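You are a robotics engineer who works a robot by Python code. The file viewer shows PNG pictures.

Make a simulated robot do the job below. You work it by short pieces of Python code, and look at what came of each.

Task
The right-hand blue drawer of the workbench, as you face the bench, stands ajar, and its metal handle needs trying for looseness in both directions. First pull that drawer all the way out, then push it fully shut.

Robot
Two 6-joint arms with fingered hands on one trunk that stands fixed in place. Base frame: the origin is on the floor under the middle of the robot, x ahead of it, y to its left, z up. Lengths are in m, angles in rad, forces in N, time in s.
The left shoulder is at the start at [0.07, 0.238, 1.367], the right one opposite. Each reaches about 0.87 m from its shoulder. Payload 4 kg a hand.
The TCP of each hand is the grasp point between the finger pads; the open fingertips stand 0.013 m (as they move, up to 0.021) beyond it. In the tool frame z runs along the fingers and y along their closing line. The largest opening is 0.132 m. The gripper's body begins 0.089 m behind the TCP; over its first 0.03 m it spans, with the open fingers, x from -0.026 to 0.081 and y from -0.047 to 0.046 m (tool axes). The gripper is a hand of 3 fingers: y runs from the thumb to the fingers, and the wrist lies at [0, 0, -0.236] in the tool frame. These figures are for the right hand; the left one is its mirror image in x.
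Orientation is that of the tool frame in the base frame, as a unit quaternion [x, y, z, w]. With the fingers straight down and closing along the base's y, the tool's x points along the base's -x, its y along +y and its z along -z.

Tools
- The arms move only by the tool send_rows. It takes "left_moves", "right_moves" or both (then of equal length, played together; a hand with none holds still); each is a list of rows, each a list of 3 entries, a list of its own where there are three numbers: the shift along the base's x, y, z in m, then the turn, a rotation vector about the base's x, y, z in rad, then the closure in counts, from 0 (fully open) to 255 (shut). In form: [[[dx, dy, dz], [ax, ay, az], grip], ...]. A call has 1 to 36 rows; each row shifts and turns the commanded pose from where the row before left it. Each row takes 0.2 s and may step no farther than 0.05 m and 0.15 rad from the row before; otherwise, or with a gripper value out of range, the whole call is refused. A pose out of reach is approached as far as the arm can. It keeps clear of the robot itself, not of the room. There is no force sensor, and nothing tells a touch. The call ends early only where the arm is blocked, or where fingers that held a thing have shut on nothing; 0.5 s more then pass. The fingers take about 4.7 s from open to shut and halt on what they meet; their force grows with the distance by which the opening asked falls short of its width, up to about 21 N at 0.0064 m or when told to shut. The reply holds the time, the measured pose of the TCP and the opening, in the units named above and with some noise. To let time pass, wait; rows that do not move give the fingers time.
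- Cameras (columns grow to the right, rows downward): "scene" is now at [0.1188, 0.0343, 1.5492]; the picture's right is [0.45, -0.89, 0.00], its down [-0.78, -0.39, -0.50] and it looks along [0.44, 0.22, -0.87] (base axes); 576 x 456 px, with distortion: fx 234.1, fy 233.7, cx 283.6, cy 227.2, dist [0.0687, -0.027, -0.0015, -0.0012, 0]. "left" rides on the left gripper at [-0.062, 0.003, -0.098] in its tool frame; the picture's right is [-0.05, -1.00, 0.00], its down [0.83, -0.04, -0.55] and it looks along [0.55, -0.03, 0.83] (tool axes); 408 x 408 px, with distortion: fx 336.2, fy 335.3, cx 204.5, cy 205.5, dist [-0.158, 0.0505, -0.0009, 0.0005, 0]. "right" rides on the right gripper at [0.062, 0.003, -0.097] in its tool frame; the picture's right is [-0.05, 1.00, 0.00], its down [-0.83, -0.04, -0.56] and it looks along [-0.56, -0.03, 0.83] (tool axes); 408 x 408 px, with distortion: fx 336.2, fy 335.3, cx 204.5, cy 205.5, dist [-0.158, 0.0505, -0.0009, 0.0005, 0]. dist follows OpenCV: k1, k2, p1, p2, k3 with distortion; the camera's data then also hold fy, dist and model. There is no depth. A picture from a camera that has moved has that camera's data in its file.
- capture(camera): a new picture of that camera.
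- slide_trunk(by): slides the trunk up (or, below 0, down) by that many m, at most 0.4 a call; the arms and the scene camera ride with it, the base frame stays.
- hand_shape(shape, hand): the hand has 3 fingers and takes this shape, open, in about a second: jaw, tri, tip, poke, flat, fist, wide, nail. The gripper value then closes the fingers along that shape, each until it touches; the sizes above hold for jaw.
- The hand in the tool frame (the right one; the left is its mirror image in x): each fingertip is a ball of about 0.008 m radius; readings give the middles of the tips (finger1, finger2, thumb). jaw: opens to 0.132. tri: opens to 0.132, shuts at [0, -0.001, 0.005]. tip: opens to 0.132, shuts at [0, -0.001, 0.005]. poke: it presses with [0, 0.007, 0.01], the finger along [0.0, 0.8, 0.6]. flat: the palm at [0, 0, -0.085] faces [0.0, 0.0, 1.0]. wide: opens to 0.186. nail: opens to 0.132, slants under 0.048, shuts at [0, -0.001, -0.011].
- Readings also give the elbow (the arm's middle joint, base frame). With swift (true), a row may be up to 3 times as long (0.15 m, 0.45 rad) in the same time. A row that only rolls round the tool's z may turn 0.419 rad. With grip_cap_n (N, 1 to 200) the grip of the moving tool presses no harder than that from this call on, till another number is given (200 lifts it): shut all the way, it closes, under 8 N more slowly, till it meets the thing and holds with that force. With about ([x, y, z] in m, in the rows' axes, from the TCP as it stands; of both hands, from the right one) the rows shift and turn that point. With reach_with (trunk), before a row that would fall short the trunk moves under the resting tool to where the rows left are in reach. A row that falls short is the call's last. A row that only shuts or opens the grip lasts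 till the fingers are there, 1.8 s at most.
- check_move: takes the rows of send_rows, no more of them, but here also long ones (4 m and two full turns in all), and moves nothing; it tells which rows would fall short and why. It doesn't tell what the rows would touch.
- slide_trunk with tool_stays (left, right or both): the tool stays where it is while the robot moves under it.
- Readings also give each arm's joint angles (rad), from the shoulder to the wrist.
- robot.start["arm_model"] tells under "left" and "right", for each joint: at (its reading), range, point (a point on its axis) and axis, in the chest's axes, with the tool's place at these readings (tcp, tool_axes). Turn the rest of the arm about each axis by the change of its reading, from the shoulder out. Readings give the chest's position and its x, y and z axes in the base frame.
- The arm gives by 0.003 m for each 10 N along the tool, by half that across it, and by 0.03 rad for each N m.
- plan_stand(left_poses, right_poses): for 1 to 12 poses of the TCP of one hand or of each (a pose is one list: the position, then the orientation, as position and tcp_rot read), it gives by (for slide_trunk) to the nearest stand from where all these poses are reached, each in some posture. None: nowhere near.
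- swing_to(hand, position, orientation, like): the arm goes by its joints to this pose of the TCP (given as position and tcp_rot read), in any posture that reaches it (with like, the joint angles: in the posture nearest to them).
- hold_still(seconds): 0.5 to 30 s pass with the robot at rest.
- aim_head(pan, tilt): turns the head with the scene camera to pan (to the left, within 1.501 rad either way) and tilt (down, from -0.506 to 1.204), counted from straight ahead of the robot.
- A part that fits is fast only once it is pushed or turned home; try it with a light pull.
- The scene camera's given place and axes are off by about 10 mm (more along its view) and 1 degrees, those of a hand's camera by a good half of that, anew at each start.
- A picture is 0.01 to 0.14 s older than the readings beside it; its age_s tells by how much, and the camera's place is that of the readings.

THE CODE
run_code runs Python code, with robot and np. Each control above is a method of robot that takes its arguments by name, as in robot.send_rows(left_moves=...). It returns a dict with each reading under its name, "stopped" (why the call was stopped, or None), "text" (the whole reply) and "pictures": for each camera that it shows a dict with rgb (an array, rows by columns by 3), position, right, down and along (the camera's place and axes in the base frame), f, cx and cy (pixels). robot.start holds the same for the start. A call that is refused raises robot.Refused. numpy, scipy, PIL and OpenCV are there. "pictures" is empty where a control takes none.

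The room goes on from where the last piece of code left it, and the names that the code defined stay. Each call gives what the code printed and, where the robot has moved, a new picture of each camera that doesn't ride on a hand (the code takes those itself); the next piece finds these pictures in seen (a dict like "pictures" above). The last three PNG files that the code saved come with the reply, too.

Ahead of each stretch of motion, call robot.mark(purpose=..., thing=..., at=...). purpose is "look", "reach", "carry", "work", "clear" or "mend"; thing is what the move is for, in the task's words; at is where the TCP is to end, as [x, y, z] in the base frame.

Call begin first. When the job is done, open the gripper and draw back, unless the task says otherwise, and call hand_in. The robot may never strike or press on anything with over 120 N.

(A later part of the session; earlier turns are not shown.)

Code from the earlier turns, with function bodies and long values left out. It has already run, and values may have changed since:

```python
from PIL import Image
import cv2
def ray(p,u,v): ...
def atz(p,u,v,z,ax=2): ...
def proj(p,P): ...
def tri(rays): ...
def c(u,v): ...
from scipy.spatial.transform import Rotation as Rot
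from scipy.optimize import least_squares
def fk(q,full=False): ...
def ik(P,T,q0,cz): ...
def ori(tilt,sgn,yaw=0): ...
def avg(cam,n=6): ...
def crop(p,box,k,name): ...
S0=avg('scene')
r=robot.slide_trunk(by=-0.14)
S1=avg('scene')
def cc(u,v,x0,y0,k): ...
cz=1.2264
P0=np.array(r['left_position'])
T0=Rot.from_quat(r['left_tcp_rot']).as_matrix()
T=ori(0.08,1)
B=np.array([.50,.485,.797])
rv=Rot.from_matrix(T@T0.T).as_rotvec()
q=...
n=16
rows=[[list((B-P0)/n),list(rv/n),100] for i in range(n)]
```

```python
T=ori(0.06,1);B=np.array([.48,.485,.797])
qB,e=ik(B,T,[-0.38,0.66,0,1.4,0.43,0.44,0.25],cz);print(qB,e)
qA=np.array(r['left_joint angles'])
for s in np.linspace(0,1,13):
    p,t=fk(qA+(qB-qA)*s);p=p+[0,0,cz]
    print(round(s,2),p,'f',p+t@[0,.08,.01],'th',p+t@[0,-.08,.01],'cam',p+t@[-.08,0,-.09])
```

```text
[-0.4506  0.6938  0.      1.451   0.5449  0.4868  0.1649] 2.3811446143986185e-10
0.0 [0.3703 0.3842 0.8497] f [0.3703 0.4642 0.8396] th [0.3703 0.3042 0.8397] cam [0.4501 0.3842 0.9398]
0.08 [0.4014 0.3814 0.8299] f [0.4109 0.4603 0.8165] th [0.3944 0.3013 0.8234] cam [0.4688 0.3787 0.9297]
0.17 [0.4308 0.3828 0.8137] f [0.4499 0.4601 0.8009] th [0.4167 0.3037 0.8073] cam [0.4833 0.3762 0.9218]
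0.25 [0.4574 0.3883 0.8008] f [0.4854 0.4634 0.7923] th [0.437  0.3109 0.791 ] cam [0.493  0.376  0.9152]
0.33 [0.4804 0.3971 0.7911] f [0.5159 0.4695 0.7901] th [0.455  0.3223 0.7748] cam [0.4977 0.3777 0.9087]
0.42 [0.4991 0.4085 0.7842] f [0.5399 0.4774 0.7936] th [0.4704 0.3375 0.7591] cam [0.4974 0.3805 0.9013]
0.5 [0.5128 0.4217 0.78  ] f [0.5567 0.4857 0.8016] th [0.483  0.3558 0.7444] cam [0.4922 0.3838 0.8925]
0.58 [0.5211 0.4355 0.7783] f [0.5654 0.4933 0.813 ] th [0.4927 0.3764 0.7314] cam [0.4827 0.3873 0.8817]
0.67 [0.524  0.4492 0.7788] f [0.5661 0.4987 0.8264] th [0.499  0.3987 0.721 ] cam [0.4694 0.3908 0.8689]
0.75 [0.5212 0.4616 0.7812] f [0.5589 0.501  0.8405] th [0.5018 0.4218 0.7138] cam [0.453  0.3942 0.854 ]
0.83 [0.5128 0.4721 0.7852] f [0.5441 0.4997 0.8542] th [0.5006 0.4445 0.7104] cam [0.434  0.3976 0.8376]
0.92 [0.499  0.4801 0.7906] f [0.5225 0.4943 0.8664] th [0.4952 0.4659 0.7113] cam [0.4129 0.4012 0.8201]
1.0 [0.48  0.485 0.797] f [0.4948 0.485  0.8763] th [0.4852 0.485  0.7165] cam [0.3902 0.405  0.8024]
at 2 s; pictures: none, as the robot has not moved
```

```python
B=np.array([.41,.485,.797])
qB,e=ik(B,T,qB,cz);print(qB,e)
mx=max((lambda pt:(pt[0]+pt[1]@[0,.08,.01])[0])(fk(qA+(qB-qA)*s)) for s in np.linspace(0,1,25));print(mx)
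assert mx<0.54
robot.mark(purpose="reach",thing="metal handle of the right-hand blue drawer",at=B.tolist())
r=robot.swing_to(hand="left",position=B.tolist(),orientation=Rot.from_matrix(T).as_quat().tolist(),like=qB.tolist());print(r['text'])
L1=avg('left',4);crop(L1,(0,0,408,408),3,'a.png');print({k:v for k,v in L1.items() if k!='rgb'})
```

```text
[-0.683   0.7695  0.      1.5513  0.751   0.6354  0.0235] 9.50745376922933e-12
0.530120539923358
time_s: 7.1
left_position: [0.4103, 0.4844, 0.7956]
left_tcp_rot: [0.514, 0.517, 0.483, 0.484]
left_gripper_width: 0.1318
left_shape: jaw
left_fingertips: [[-0.0123, 0.0731, 0.0056], [0.0115, 0.0736, 0.0045], [0.0004, -0.0751, 0.004]]
left_joint angles: [-0.695, 0.773, 0.0, 1.564, 0.768, 0.639, 0.01]
left_elbow: [-0.0521, 0.4577, 1.0329]
right_position: [0.4318, -0.2363, 0.7619]
right_tcp_rot: [0.0, 1.0, -0.001, -0.002]
right_gripper_width: 0.1318
right_shape: jaw
right_fingertips: [[0.0119, 0.0745, 0.005], [-0.012, 0.074, 0.0046], [0.0002, -0.075, 0.0046]]
right_joint angles: [0.087, 0.0, 0.0, 1.862, -0.002, -1.95, -1.571]
right_elbow: [0.1248, -0.237, 0.9115]
trunk travel left (down, up): [-0.673, 0.267]
chest position: [0.0012, 0.002, 1.2264]
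chest axes: [[1.0, 0.0, -0.0011], [0.0, 1.0, -0.0009], [0.0011, 0.0009, 1.0]]
head pan, tilt: [0.463, 1.051]
{'position': array([0.314 , 0.4221, 0.8051]), 'right': array([-0.0624, -0.0578, -0.9964]), 'down': array([-0.5576,  0.83  , -0.0132]), 'along': array([ 0.8278,  0.5547, -0.084 ]), 'f': 336.2, 'cx': 204.5, 'cy': 205.5, 'fy': 335.3, 'dist': array([-0.158 ,  0.0505, -0.0009,  0.0005,  0.    ]), 'model': 'radial', 'age_s': 0.085}
at 7 s; pictures: scene, a.png
```

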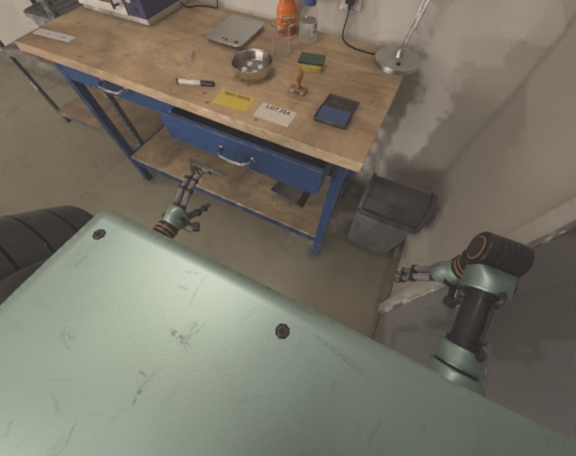

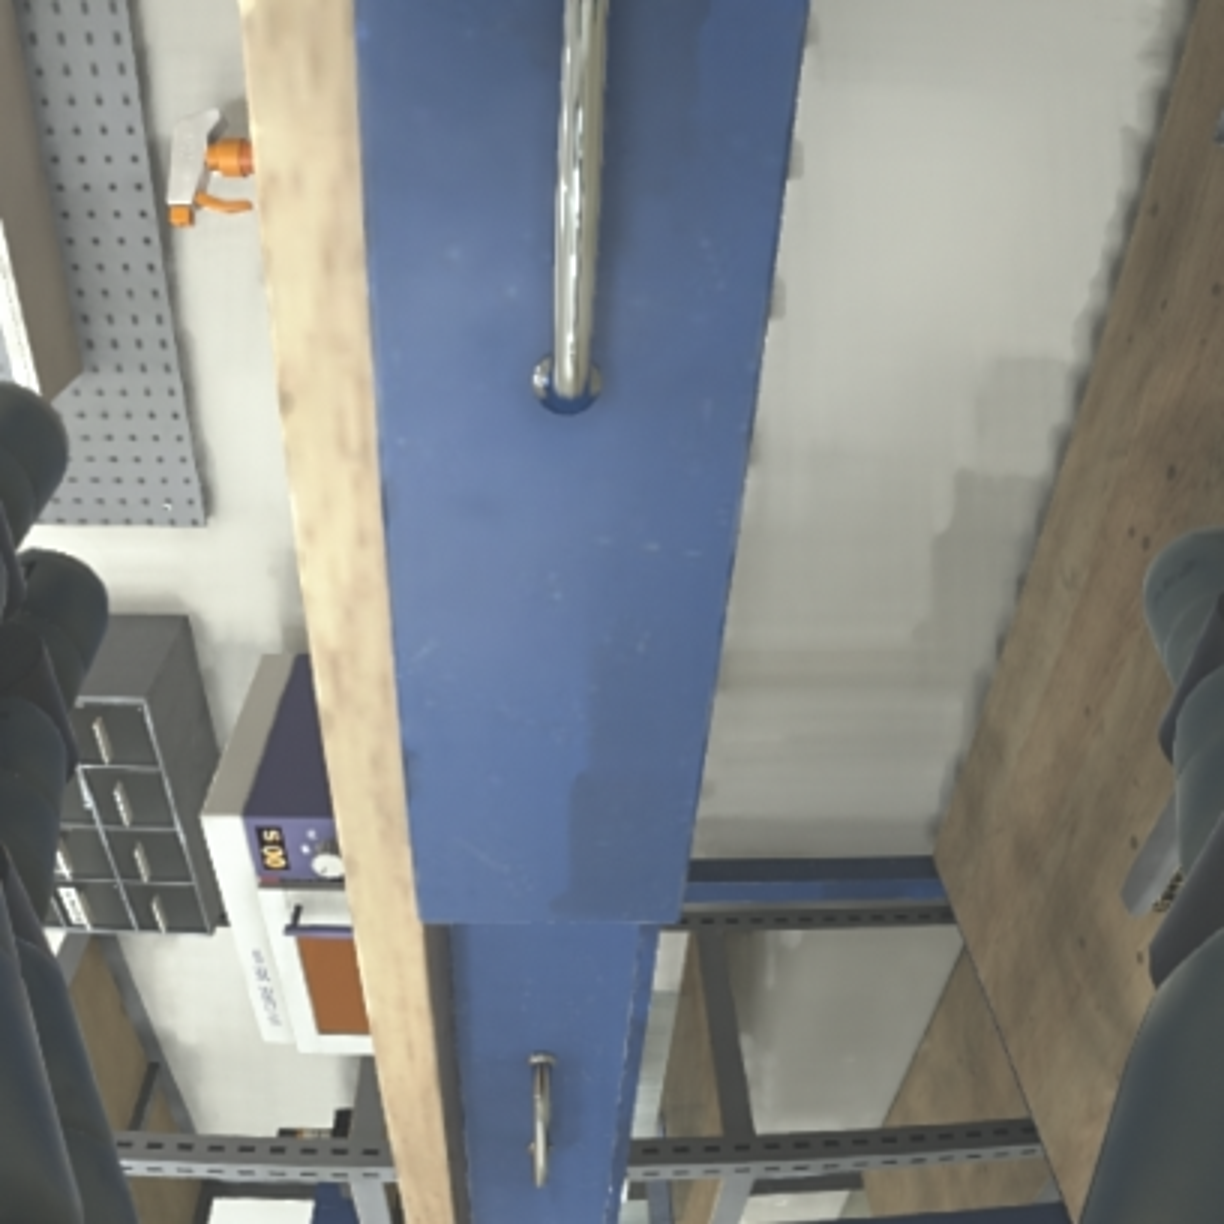

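```python
S2=avg('scene');crop(S2,(150,95,350,205),7,'a.png')
def h(u,v): return cc(u,v,0,0,3)
print('postL',tri([ray(L1,*h(567,383)),ray(S1,*cc(168,262,200,115,8)),ray(S0,*cc(232,275,200,140,8))]))
for uv in [(585,20),(580,150),(574,300)]: print(atz(L1,*h(*uv),0.59,0))
print(atz(L1,*h(421,921),0.635,0),atz(L1,*h(680,921),0.635,0))
print('left handle',tri([ray(L1,*h(541,1058)),ray(S1,*cc(350,203,40,40,4))]))
for tip in r['left_fingertips']:
    P=np.array(r['left_position'])+Rot.from_quat(r['left_tcp_rot']).apply(tip)
    print(P,(proj(L1,P)+.5)*3,(proj(S2,P)-[150,95]+.5)*7)
```

```text
postL (array([0.6312, 0.5465, 0.7961]), [np.float64(0.005065402376975923), np.float64(0.0025754607932917334), np.float64(0.0024921898858626377)])
[0.59   0.4305 0.7946]
[0.59   0.4618 0.7945]
[0.59   0.5017 0.7944]
[0.635  0.817  0.8566] [0.635  0.8181 0.7295]
left handle (array([0.7349, 1.0942, 0.7942]), [np.float64(0.0031862009730039623), np.float64(0.003186200973004056)])
[0.4206 0.4724 0.8682] [[ -3.4578 459.956 ]] [[330.6458 605.086 ]]
[0.4195 0.4962 0.8687] [[ 38.0242 632.0575]] [[282.0419 586.2704]]
[0.4095 0.4845 0.7204] [[1207.2756  615.0448]] [[393.8321 809.6908]]
at 7 s; pictures: a.png
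```

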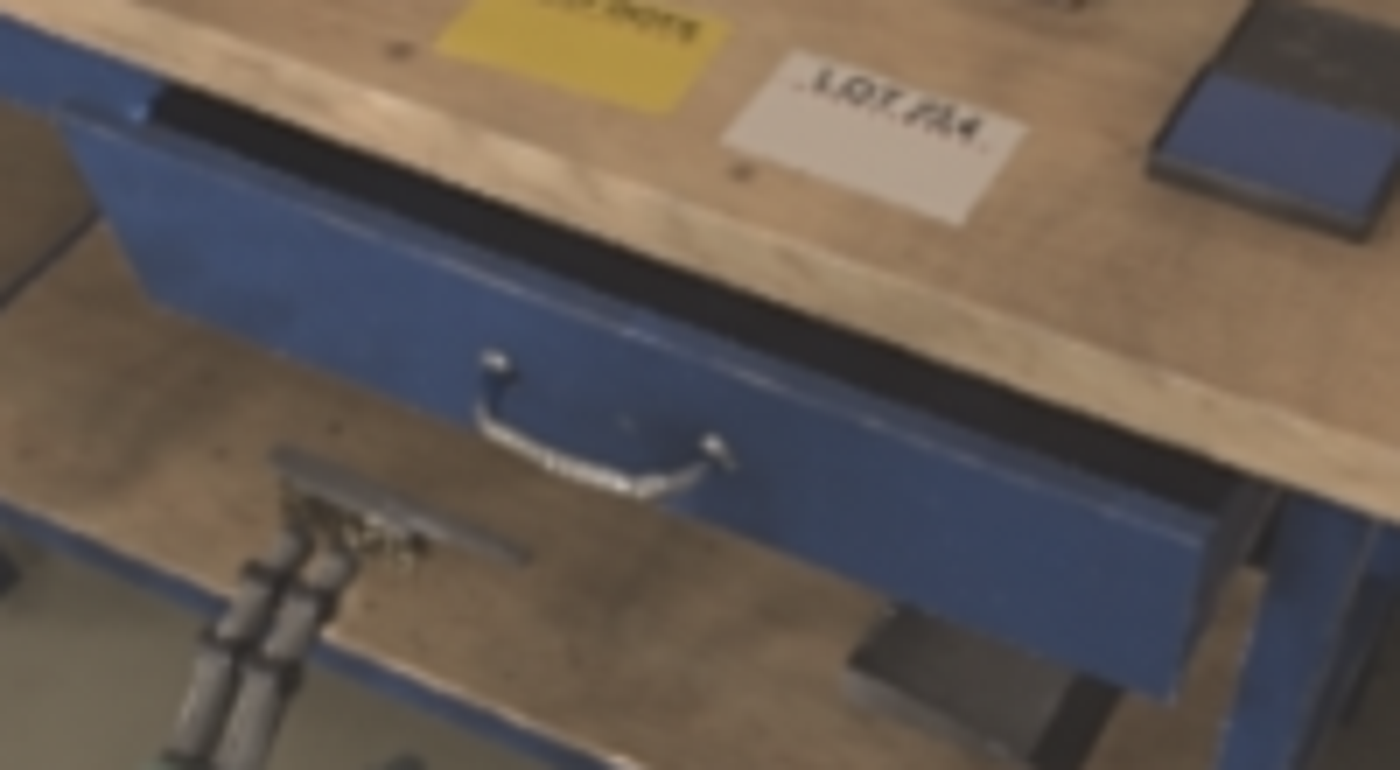

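```python
robot.mark(purpose="reach",thing="metal handle of the right-hand blue drawer",at=[0.51,0.483,0.795])
def line(d,n,g0,g1=None,rv=(0,0,0)):
    g1=g0 if g1 is None else g1
    w=np.sin(np.pi*(np.arange(n)+.5)/n)**.7;w/=w.sum()
    return [[(np.array(d)*w[i]).tolist(),(np.array(rv)*w[i]).tolist(),int(round(g0+(g1-g0)*(i+1)/n))] for i in range(n)]
r=robot.send_rows(left_moves=line([0.10,-0.002,-0.002],10,0,115));print(r['text'])
L2=avg('left',4);crop(L2,(0,0,408,408),3,'a.png');print({k:v for k,v in L2.items() if k!='rgb'})
```

```text
time_s: 9.7
left_position: [0.5101, 0.4825, 0.7943]
left_tcp_rot: [0.514, 0.517, 0.483, 0.484]
left_gripper_width: 0.0747
left_shape: jaw
left_fingertips: [[-0.0122, 0.0443, 0.0052], [0.0119, 0.0449, 0.0049], [0.0003, -0.0462, 0.0047]]
left_joint angles: [-0.36, 0.654, 0.0, 1.407, 0.435, 0.438, 0.239]
left_elbow: [0.0112, 0.4336, 0.9776]
right_position: [0.4317, -0.2364, 0.762]
right_tcp_rot: [0.0, 1.0, -0.001, -0.002]
right_gripper_width: 0.1318
right_shape: jaw
right_fingertips: [[0.0119, 0.0745, 0.005], [-0.012, 0.074, 0.0046], [0.0002, -0.075, 0.0046]]
right_joint angles: [0.086, 0.0, 0.0, 1.864, -0.002, -1.95, -1.571]
right_elbow: [0.126, -0.2404, 0.9083]
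left joints allow a turn about the tool's z of: [3.142, -2.793]
trunk travel left (down, up): [-0.673, 0.267]
chest position: [0.0015, 0.0019, 1.2264]
chest axes: [[1.0, 0.0, -0.0014], [0.0, 1.0, -0.0008], [0.0014, 0.0008, 1.0]]
head pan, tilt: [0.463, 1.051]
{'position': array([0.4128, 0.421 , 0.8042]), 'right': array([-0.0625, -0.058 , -0.9964]), 'down': array([-0.5582,  0.8296, -0.0133]), 'along': array([ 0.8274,  0.5553, -0.0842]), 'f': 336.2, 'cx': 204.5, 'cy': 205.5, 'fy': 335.3, 'dist': array([-0.158 ,  0.0505, -0.0009,  0.0005,  0.    ]), 'model': 'radial', 'age_s': 0.111}
at 10 s; pictures: scene, a.png
```

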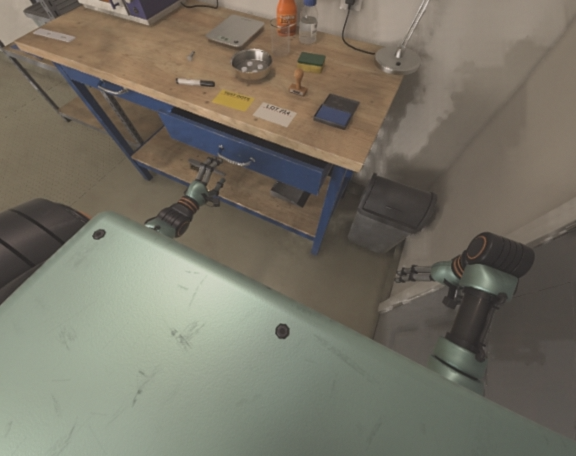

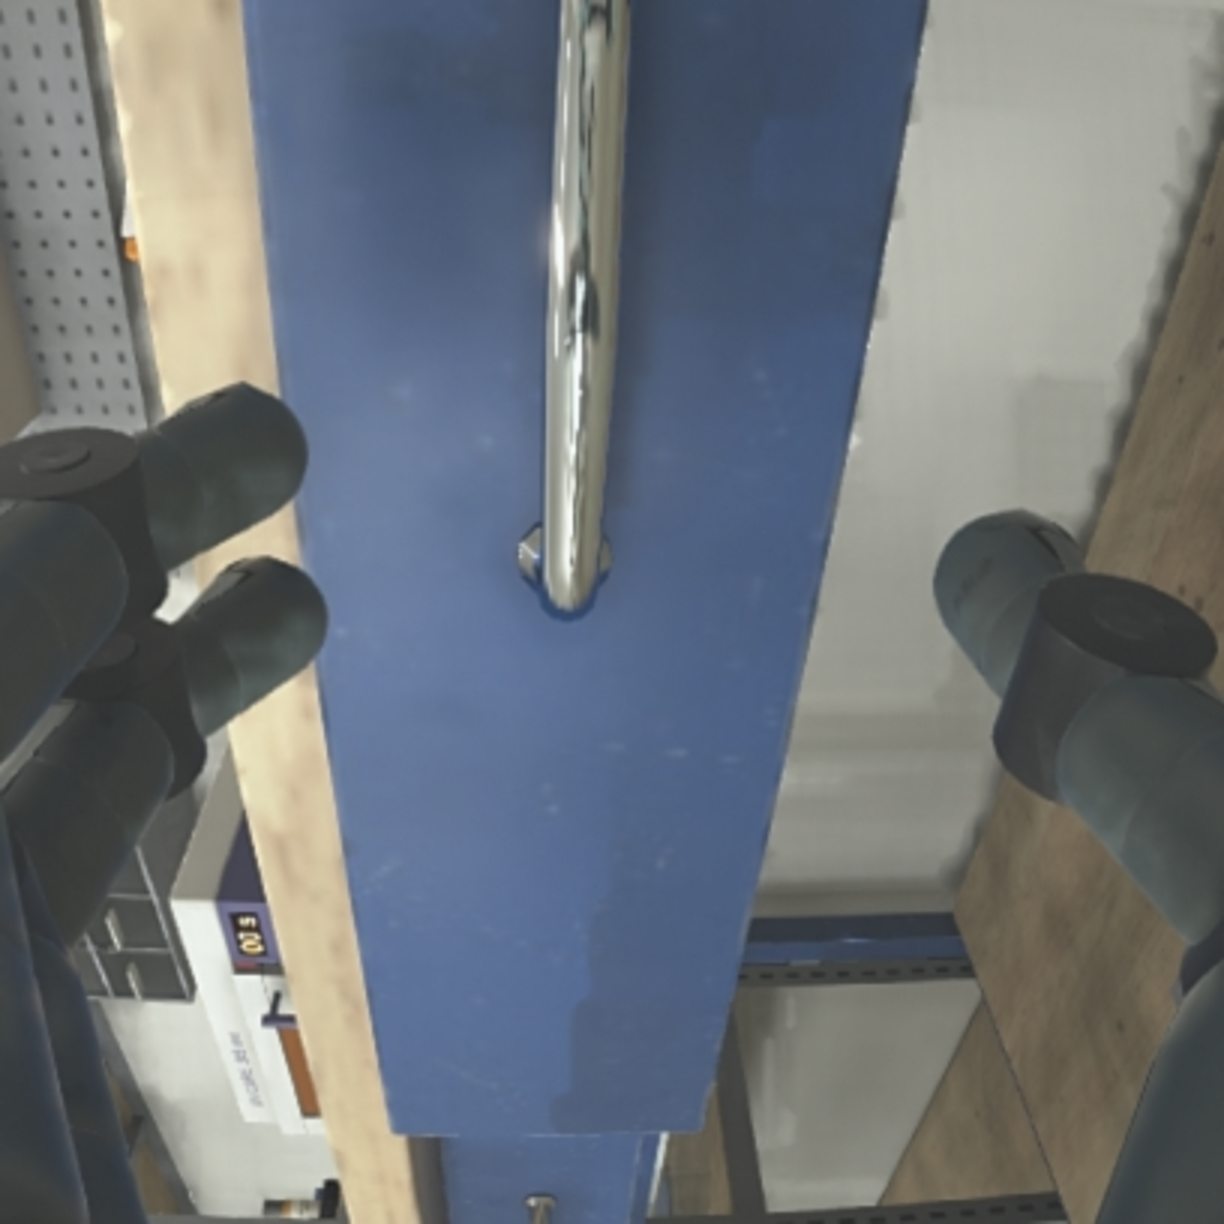

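```python
for n,a,b in [('rose',(567,381),(565,557)),('top corner',(421,921),(392,1134)),('bot',(680,921),(702,1131)),('m1',(652,546),(677,751)),('m2',(511,290),(486,440)),('m3',(453,253),(402,392)),('m4',(604,541),(613,747)),('left rose',(541,1058),(540,1201))]:
    print(n,tri([ray(L1,*h(*a)),ray(L2,*h(*b))]))
# bar width along its length
def width(p,v,u0):
    row=p['rgb'][v-1:v+2].astype(float).mean(0);s=row[:,2]-row[:,0]
    s=s/ (row.sum(1)/3)
    def edge(d):
        u=u0
        bg=np.median([s[u0+d*k] for k in range(17,22)]);th=bg/2
        u=u0+d*17
        while s[u]>th:u-=d
        return u+d*(th-s[u])/(s[u+d]-s[u])
    a,b=edge(-1),edge(1)
    o,da=ray(p,a,v);_,db=ray(p,b,v);d=(da+db);d/=np.linalg.norm(d)
    return o,d,np.arccos(da@db)
for D in [0.011,0.012,0.013]:
  print(D)
  for p,vs in [(L1,[10,30,50,70,90,110]),(L2,[10,40,70,100,130,160])]:
    print([ (lambda o,d,w:(o+d*D/w).round(4).tolist())(*width(p,v,int(196-v*0.035))) for v in vs])
S3=avg('scene');crop(S3,(180,125,280,215),12,'a.png')
for tip in r['left_fingertips']:
    P=np.array(r['left_position'])+Rot.from_quat(r['left_tcp_rot']).apply(tip)
    print(P,(proj(L2,P)+.5)*3,(proj(S3,P)-[180,125]+.5)*12)
```

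```text
rose (array([0.5912, 0.5259, 0.7963]), [np.float64(0.0008153177283551905), np.float64(0.0008153177283553929)])
top corner (array([0.5999, 0.7737, 0.8519]), [np.float64(0.0008942403465820983), np.float64(0.0008942403465821931)])
bot (array([0.5992, 0.774 , 0.7388]), [np.float64(0.000860372810278493), np.float64(0.0008603728102785373)])
m1 (array([0.5971, 0.5838, 0.7668]), [np.float64(0.0010219455257391018), np.float64(0.0010219455257390734)])
m2 (array([0.5873, 0.4986, 0.8122]), [np.float64(0.0005661373728499269), np.float64(0.0005661373728499796)])
m3 (array([0.5839, 0.4881, 0.8272]), [np.float64(0.00032621358635493715), np.float64(0.0003262135863551474)])
m4 (array([0.5958, 0.5814, 0.7827]), [np.float64(0.001073746320676994), np.float64(0.0010737463206766864)])
left rose (array([0.693 , 1.0328, 0.7957]), [np.float64(0.00030170002509084326), np.float64(0.0003017000250907118)])
0.011
[[0.589, 0.433, 0.7946], [0.5782, 0.4462, 0.795], [0.5643, 0.4583, 0.7954], [0.5553, 0.4705, 0.7958], [0.5635, 0.4868, 0.7955], [0.5737, 0.5054, 0.7949]]
[[0.5834, 0.4278, 0.7961], [0.5802, 0.4407, 0.7963], [0.5659, 0.4518, 0.7971], [0.5669, 0.4657, 0.7969], [0.5702, 0.4817, 0.7967], [0.5774, 0.5018, 0.7964]]
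0.012
[[0.6139, 0.434, 0.7936], [0.6022, 0.4484, 0.7941], [0.5871, 0.4616, 0.7945], [0.5772, 0.4749, 0.7949], [0.5862, 0.4926, 0.7946], [0.5973, 0.5129, 0.794]]
[[0.5989, 0.4284, 0.7954], [0.5954, 0.4425, 0.7956], [0.5798, 0.4546, 0.7965], [0.5809, 0.4697, 0.7962], [0.5845, 0.4873, 0.796], [0.5923, 0.5091, 0.7957]]
0.013
[[0.6389, 0.435, 0.7927], [0.6262, 0.4506, 0.7931], [0.6098, 0.4649, 0.7936], [0.5991, 0.4793, 0.7941], [0.6089, 0.4985, 0.7937], [0.621, 0.5205, 0.793]]
[[0.6144, 0.429, 0.7947], [0.6106, 0.4443, 0.7949], [0.5938, 0.4574, 0.7958], [0.5949, 0.4738, 0.7955], [0.5988, 0.4928, 0.7953], [0.6073, 0.5165, 0.795]]
[0.5182 0.4705 0.8382] [[234.2498 458.3808]] [[467.9455 506.4741]]
[0.5178 0.4946 0.8387] [[256.9345 633.3487]] [[391.9765 475.5554]]
[0.5118 0.4826 0.7479] [[993.2413 590.108 ]] [[496.3492 725.2283]]
at 10 s; pictures: a.png
```

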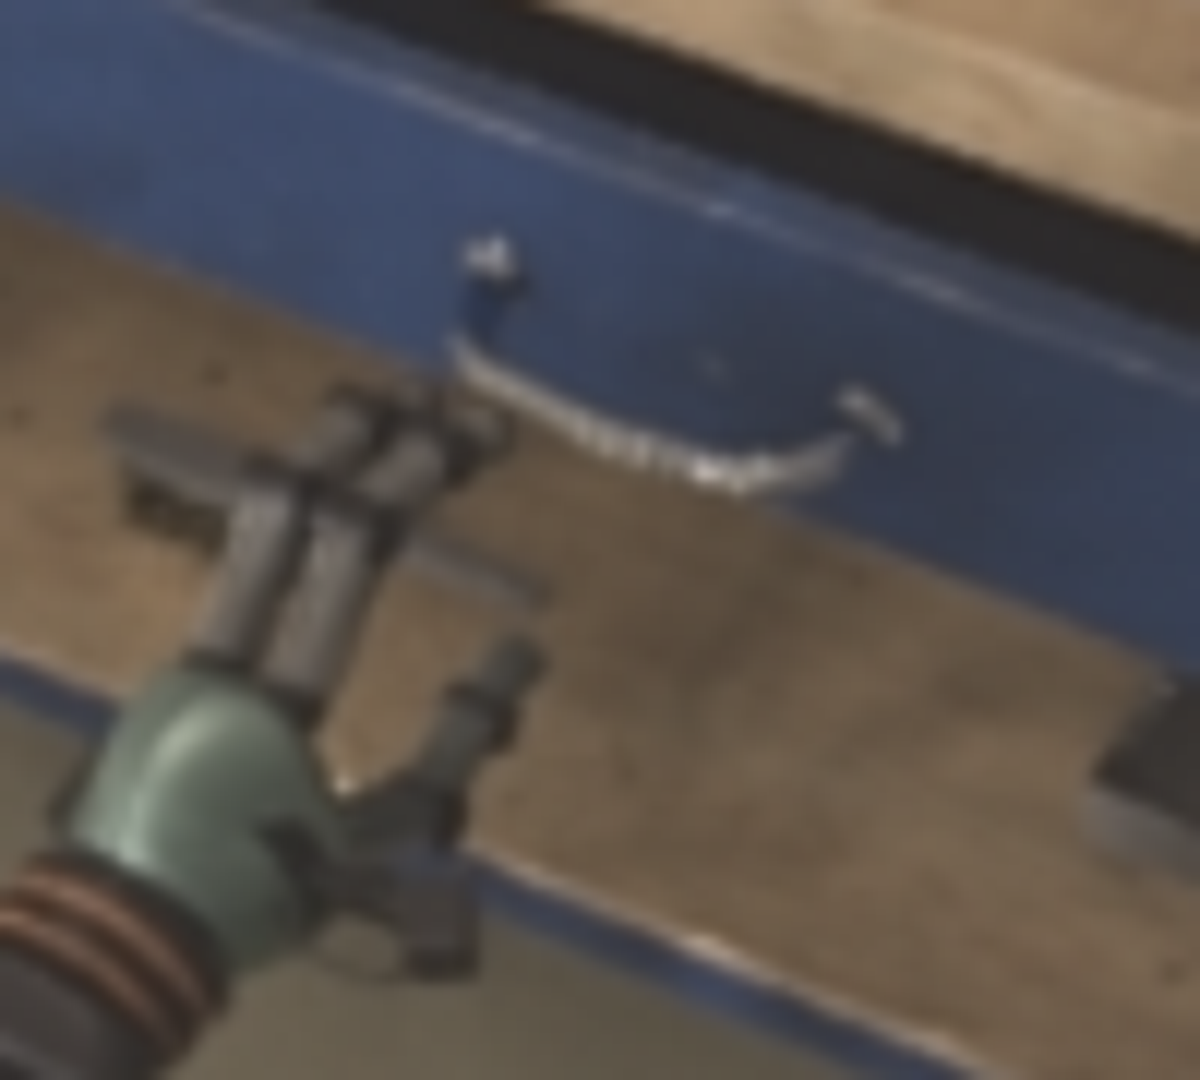

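```python
def corr(p,x):
    A=np.stack([p['right'],p['down'],p['along']],1);A2=A@Rot.from_rotvec(x[:3]).as_matrix()
    q=dict(p);q['right'],q['down'],q['along']=A2.T;q['position']=p['position']+A@x[3:6];return q
s0=lambda u,v:(S0,0,cc(u,v,200,140,8));s1=lambda u,v:(S1,0,cc(u,v,200,115,8));s2=lambda u,v:(S2,0,cc(u,v,150,95,7));s3=lambda u,v:(S3,0,cc(u,v,180,125,12))
l1=lambda u,v:(L1,1,h(u,v));l2=lambda u,v:(L2,1,h(u,v))
obs={'roseL':[s0(233,274),s3(496,270),l1(567,381),l2(565,557)],
'roseR':[s0(448,364),s3(868,418)],
'TL':[s2(52,116),l1(421,921),l2(392,1134)],'BL':[s2(153,298),l1(680,921),l2(702,1131)],
'TR':[s0(928,474),s1(972,462)],'BR':[s0(903,608),s1(938,643)],
'm1':[l1(652,546),l2(677,751)],'m2':[l1(511,290),l2(486,440)],'m3':[l1(453,253),l2(402,392)],'m4':[l1(604,541),l2(613,747)],
'lrose':[l1(541,1058),l2(540,1201),(S1,0,cc(350,205,40,40,4))]}
tips=[np.array(r['left_position'])+Rot.from_quat(r['left_tcp_rot']).apply(t) for t in r['left_fingertips']]
known=[(tips[0],l2(238,452)),(tips[1],l2(266,619)),(tips[2],l2(1003,580)),(tips[2],s3(518,662)),(tips[0],s3(482,432))]
names=list(obs)
X0=np.r_[np.zeros(12),np.concatenate([tri([ray(p,*uv) for p,_,uv in obs[n]])[0] for n in names])]
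def F(x):
    out=[x[:3]/.017,x[3:6]/.012,x[6:9]/.01,x[9:12]/.006]
    for i,n in enumerate(names):
        for p,k,uv in obs[n]: out.append((proj(corr(p,x[6*k:6*k+6]),x[12+3*i:15+3*i])[0]-uv)/.7)
    for P,(p,k,uv) in known: out.append((proj(corr(p,x[6*k:6*k+6]),P)[0]-uv)/(2 if k else 1))
    return np.concatenate(out)
s=least_squares(F,X0);xs=s.x;print(s.cost,xs[:12])
for i,n in enumerate(names):print(n,xs[12+3*i:15+3*i])
zh=xs[14]
for uv in [(470,360),(530,400),(590,432),(650,457),(720,472),(800,468)]: print(atz(corr(S3,xs[:6]),*cc(*uv,180,125,12),zh))
for uv in [(590,150),(583,300),(576,450)]: print(atz(corr(L2,xs[6:12]),*h(*uv),.568,0))
```

```text
5.550491213943942 [-0.0177 -0.0021 -0.0054 -0.0037  0.0046  0.0011 -0.0131 -0.0152 -0.0048
  0.001  -0.0005  0.0006]
roseL [0.5998 0.5336 0.799 ]
roseR [0.6053 0.4103 0.7927]
TL [0.597  0.7797 0.8566]
BL [0.5984 0.7813 0.7424]
TR [0.6146 0.1582 0.8452]
BR [0.6157 0.157  0.7278]
m1 [0.5995 0.5896 0.7696]
m2 [0.5961 0.505  0.8154]
m3 [0.5945 0.4946 0.8311]
m4 [0.5985 0.5875 0.7857]
lrose [0.6866 1.0396 0.8026]
[0.5668 0.5199 0.799 ]
[0.5617 0.4959 0.799 ]
[0.5592 0.4738 0.799 ]
[0.559  0.4535 0.799 ]
[0.5633 0.4328 0.799 ]
[0.5752 0.4133 0.799 ]
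[0.568  0.4453 0.7981]
[0.568  0.4678 0.7983]
[0.568  0.4935 0.7985]
at 10 s; pictures: none, as the robot has not moved
```

```python
cmd=np.array([0.51,0.483,0.795])
G=np.array([0.559,0.471,0.798])
robot.mark(purpose="reach",thing="metal handle of the right-hand blue drawer",at=G.tolist())
r=robot.send_rows(left_moves=line(G-cmd,7,115,190));cmd=G.copy();print(r['text'][:420])
L3=avg('left',4);crop(L3,(0,0,408,408),3,'a.png')
S4=avg('scene');crop(S4,(180,125,280,215),12,'b.png')
```

```text
time_s: 11.6
left_position: [0.5588, 0.4702, 0.7982]
left_tcp_rot: [0.514, 0.517, 0.483, 0.484]
left_gripper_width: 0.0345
left_shape: jaw
left_fingertips: [[-0.0129, 0.0254, 0.0047], [0.0121, 0.0248, 0.0054], [0.0005, -0.0243, 0.0039]]
left_joint angles: [-0.202, 0.579, 0.0, 1.335, 0.222, 0.361, 0.372]
left_elbow: [0.0462, 0.4152, 0.9608]
right_position: [0.4317, -0.2365, 0.762]
right_tcp_rot: [0.0, 1.0, -0.001, -0.
at 12 s; pictures: scene, a.png, b.png
```

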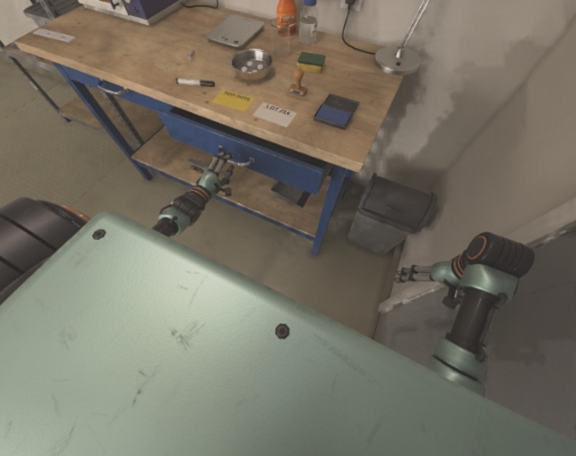

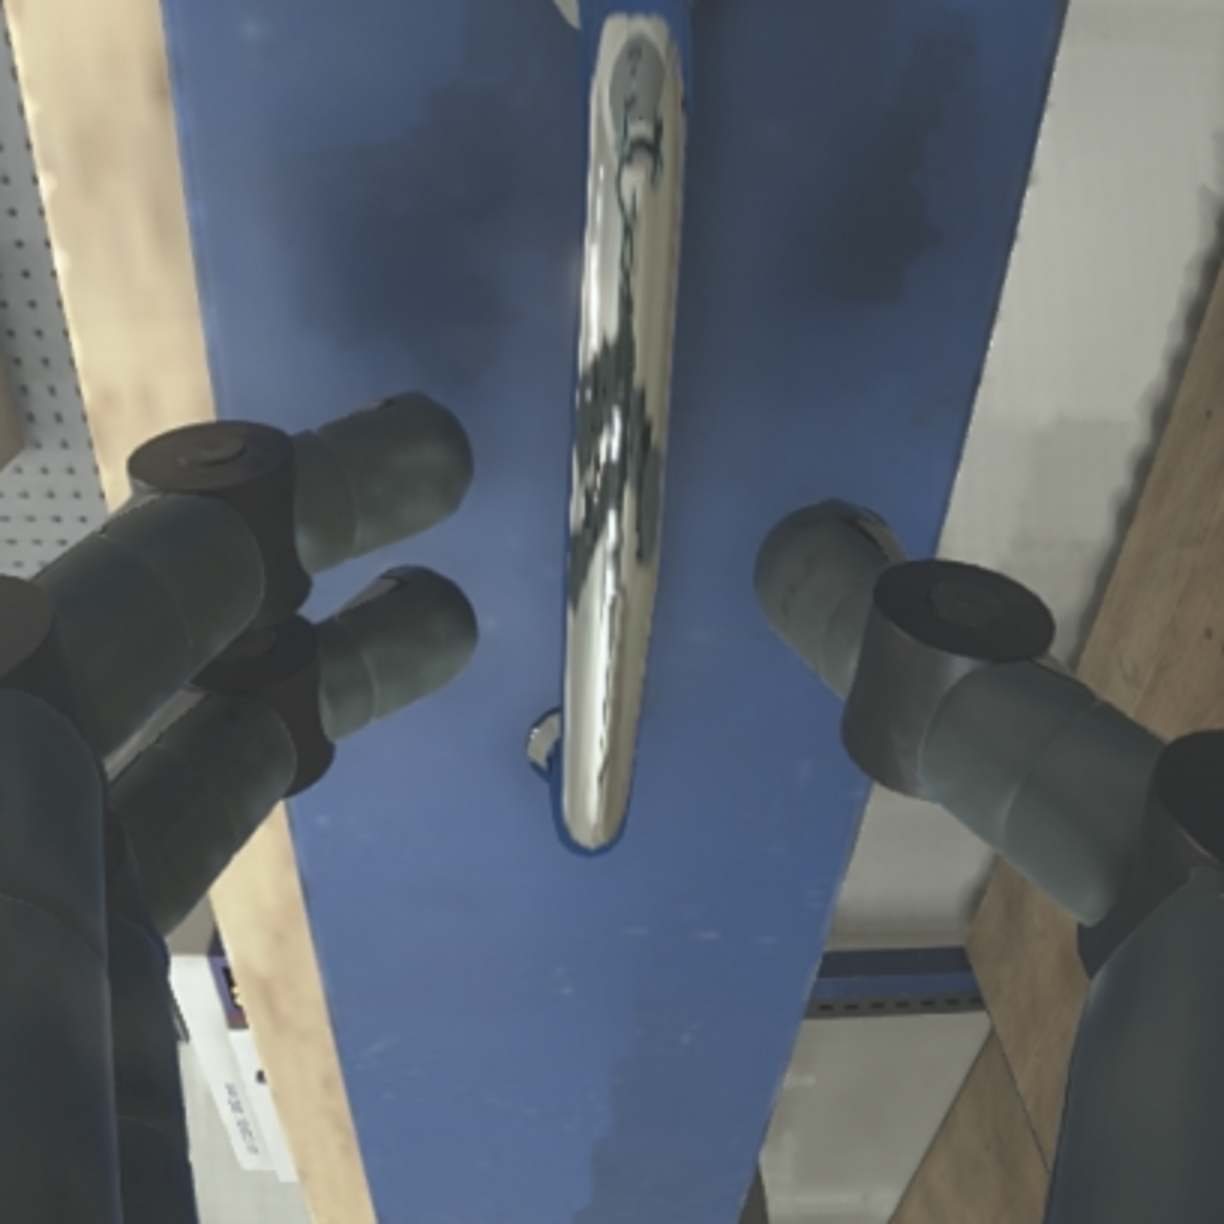

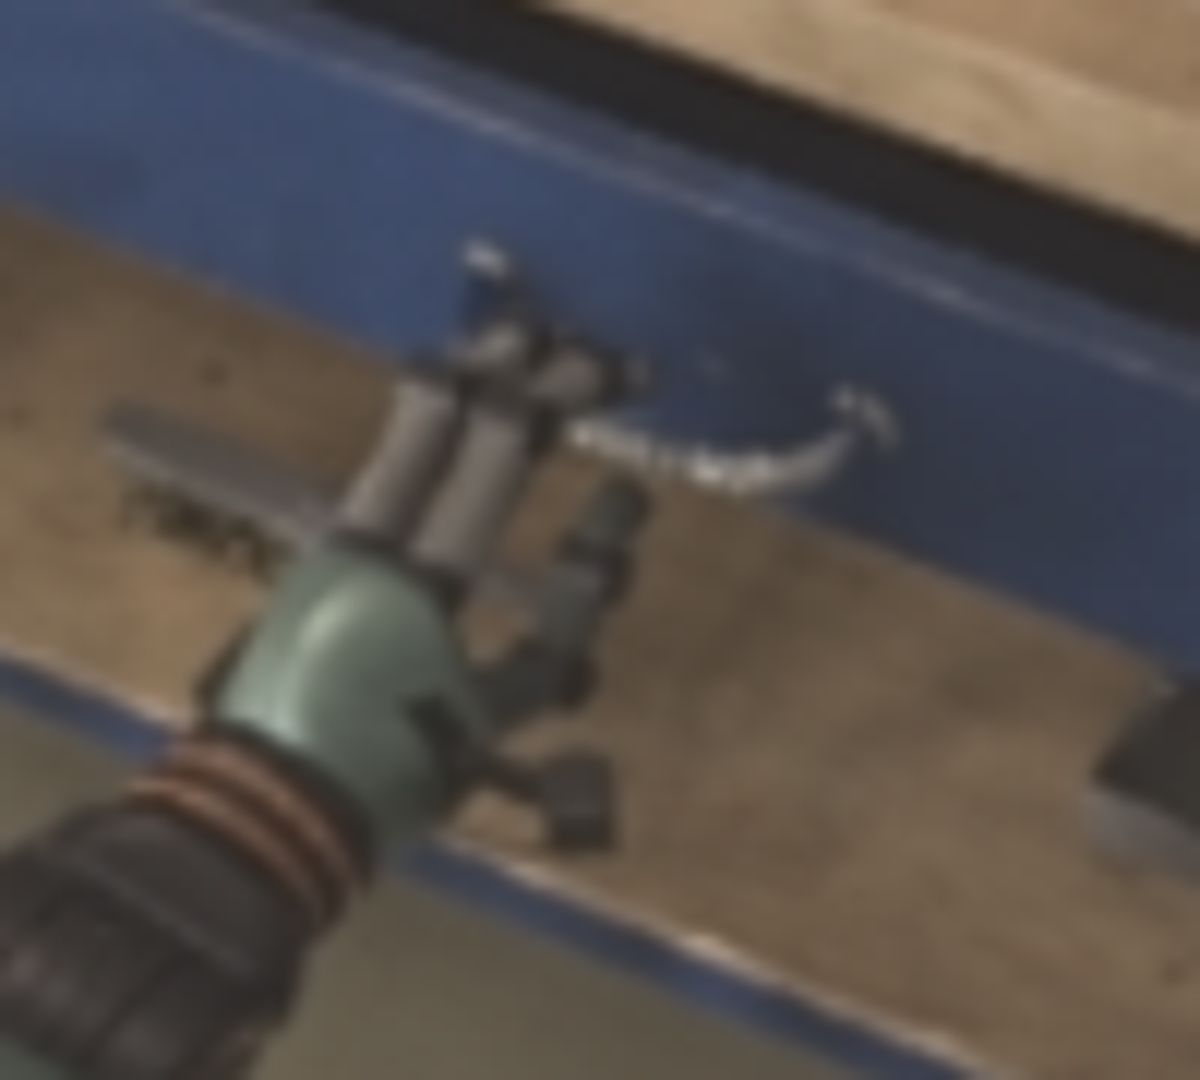

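```python
def st(r): print(r['stopped'],r['time_s'],'pos',r['left_position'],'lag',np.array(r['left_position'])-cmd,'rot',r['left_tcp_rot'],'w',r['left_gripper_width'],r['left_fingertips'],r['left_joint angles'],r['chest position'])
Z=[0,0,0]
r=robot.send_rows(left_moves=[[Z,Z,255]]);st(r)
L4=avg('left',2);crop(L4,(0,0,408,408),2,'a.png')
```

```text
None 13.4 pos [0.5587, 0.4706, 0.7986] lag [-0.0003 -0.0004  0.0006] rot [0.515, 0.516, 0.483, 0.485] w 0.0081 [[-0.0119, 0.0114, 0.0046], [0.0119, 0.0109, 0.0051], [0.0001, -0.012, 0.0022]] [-0.201, 0.579, 0.0, 1.333, 0.22, 0.363, 0.374] [0.0017, 0.0016, 1.2264]
at 13 s; pictures: scene, a.png
```

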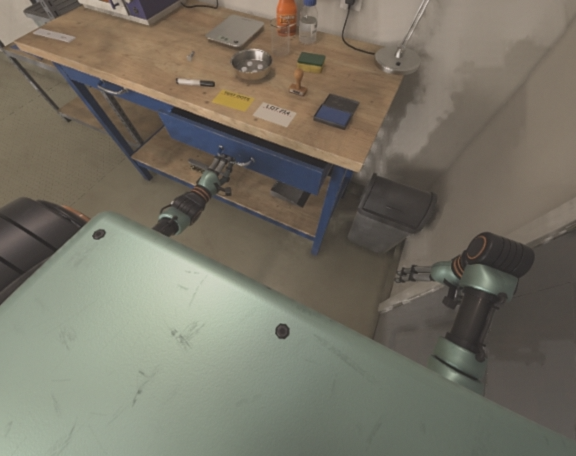

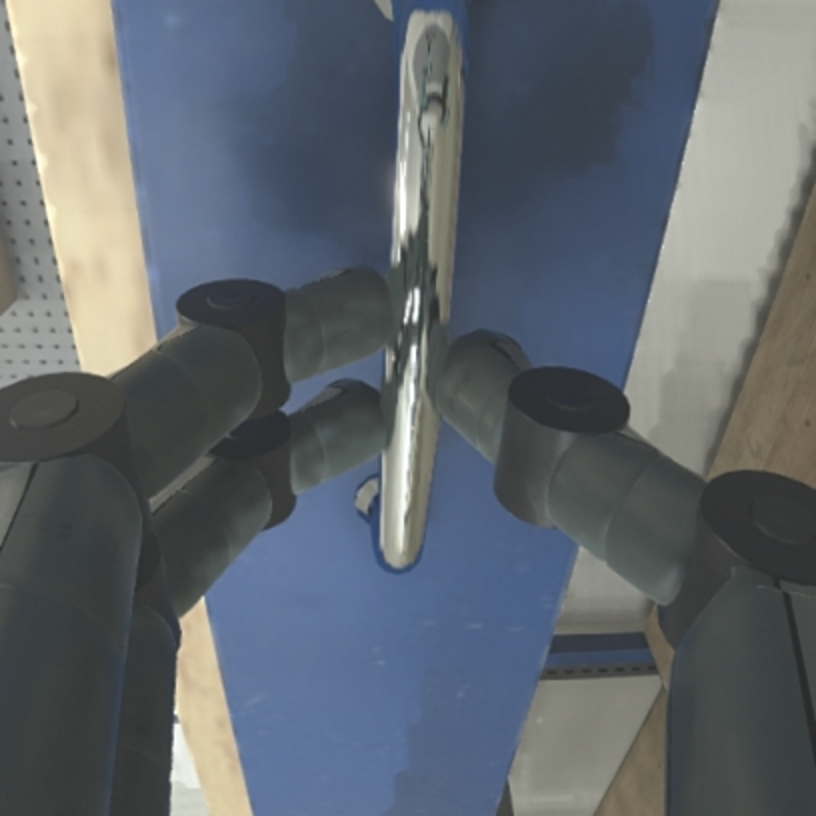

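```python
robot.mark(purpose="work",thing="right-hand blue drawer, pulled all the way out by its metal handle",at=[0.30,0.471,0.798])
d=np.array([-0.14,0,0]);r=robot.send_rows(left_moves=line(d,13,255));cmd+=d;st(r)
L5=avg('left',2);crop(L5,(0,0,408,408),2,'a.png')
S5=avg('scene');crop(S5,(130,90,360,250),5,'b.png')
```

```text
None 16.4 pos [0.4198, 0.4708, 0.7981] lag [ 0.0008 -0.0002  0.0001] rot [0.514, 0.517, 0.483, 0.484] w 0.0078 [[-0.0119, 0.0114, 0.0046], [0.0119, 0.0109, 0.0051], [0.0001, -0.012, 0.0022]] [-0.675, 0.745, 0.0, 1.595, 0.771, 0.597, -0.026] [0.0019, 0.0016, 1.2263]
at 16 s; pictures: scene, a.png, b.png
```

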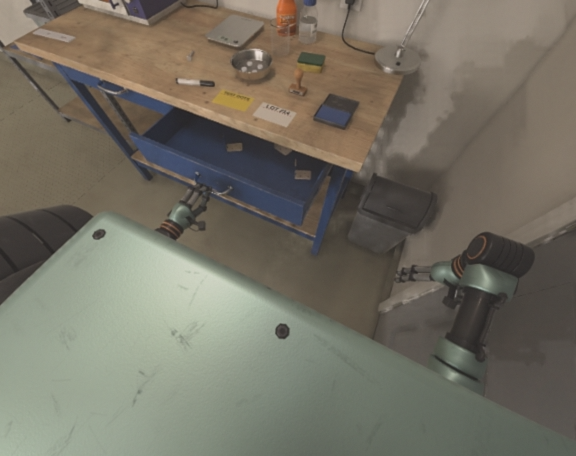

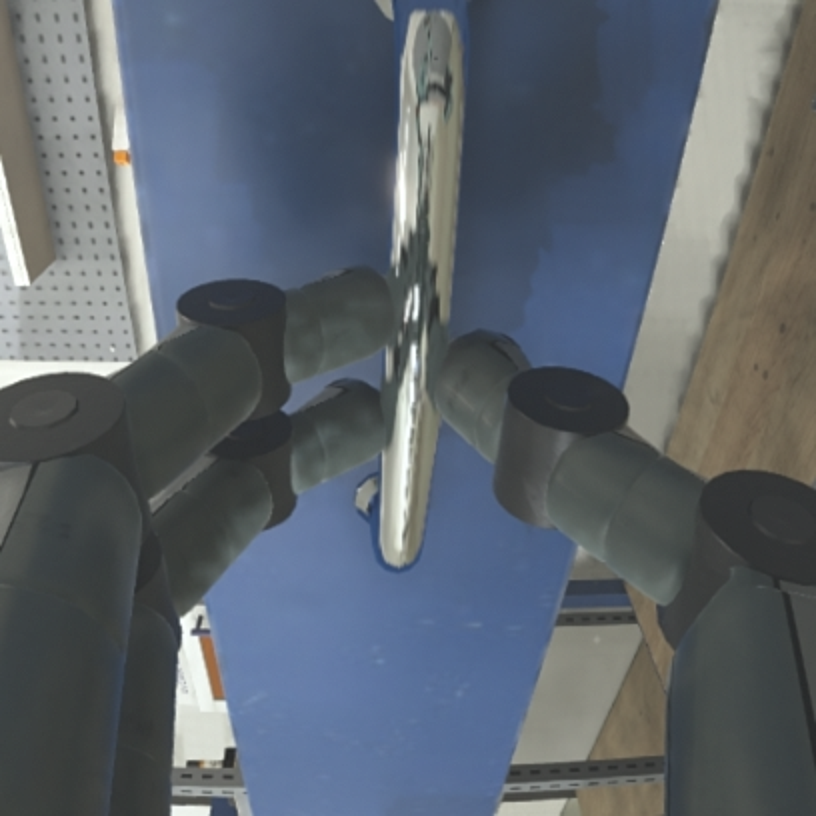

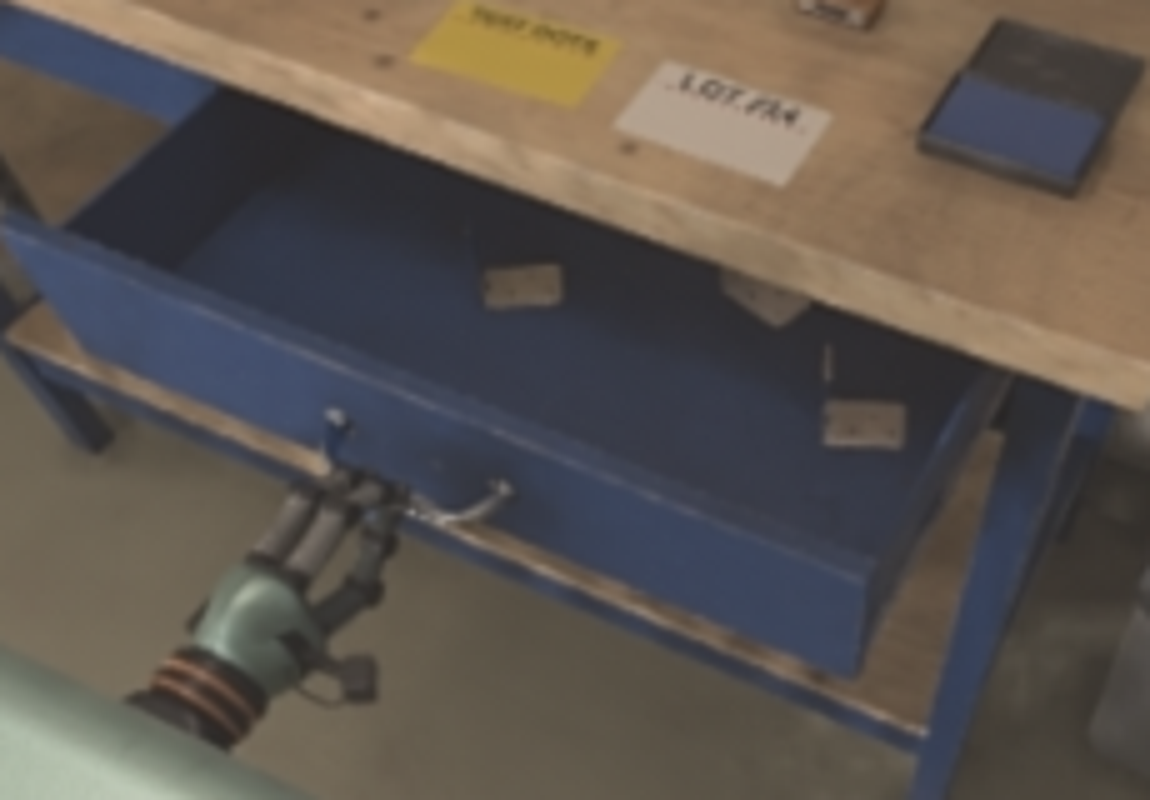

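```python
def slip(p,ref):
    g=lambda a:cv2.cvtColor(a['rgb'],cv2.COLOR_RGB2GRAY).astype(np.float32)
    m=cv2.matchTemplate(g(p)[225:325,165:235],g(ref)[255:295,180:220],cv2.TM_CCOEFF_NORMED)
    _,v,_,l=cv2.minMaxLoc(m);return l[0]-15,l[1]-30,round(v,2)
for i in range(14):
    d=np.array([-0.014,0,0]);r=robot.send_rows(left_moves=line(d,2,255));cmd+=d
    p=robot.capture(camera='left')['pictures']['left'];sl=slip(p,L5)
    lag=np.array(r['left_position'])-cmd
    print(r['stopped'],r['left_position'],lag,r['left_gripper_width'],sl)
    if r['stopped'] or lag[0]>0.003 or abs(sl[1])>2 or r['left_gripper_width']<0.005:break
st(r)
L6=avg('left',2);crop(L6,(0,0,408,408),2,'a.png')
S6=avg('scene');crop(S6,(90,90,360,280),5,'b.png')
```

```text
None [0.4061, 0.4706, 0.7983] [ 0.0011 -0.0004  0.0003] 0.0078 (0, 0, 1.0)
None [0.392, 0.4714, 0.7989] [0.001  0.0004 0.0009] 0.0078 (0, 0, 0.99)
None [0.3792, 0.4699, 0.7984] [ 0.0022 -0.0011  0.0004] 0.0078 (0, 0, 0.98)
None [0.3649, 0.4707, 0.7983] [ 0.0019 -0.0003  0.0003] 0.0078 (0, 0, 0.99)
None [0.3523, 0.4697, 0.7983] [ 0.0033 -0.0013  0.0003] 0.0081 (0, 0, 0.97)
None 20.4 pos [0.3523, 0.4697, 0.7983] lag [ 0.0033 -0.0013  0.0003] rot [0.515, 0.516, 0.484, 0.485] w 0.0081 [[-0.0119, 0.0114, 0.0046], [0.0119, 0.0109, 0.0051], [0.0001, -0.012, 0.0022]] [-0.88, 0.792, 0.0, 1.648, 0.848, 0.768, -0.077] [0.0015, 0.0018, 1.2264]
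at 20 s; pictures: scene, a.png, b.png
```

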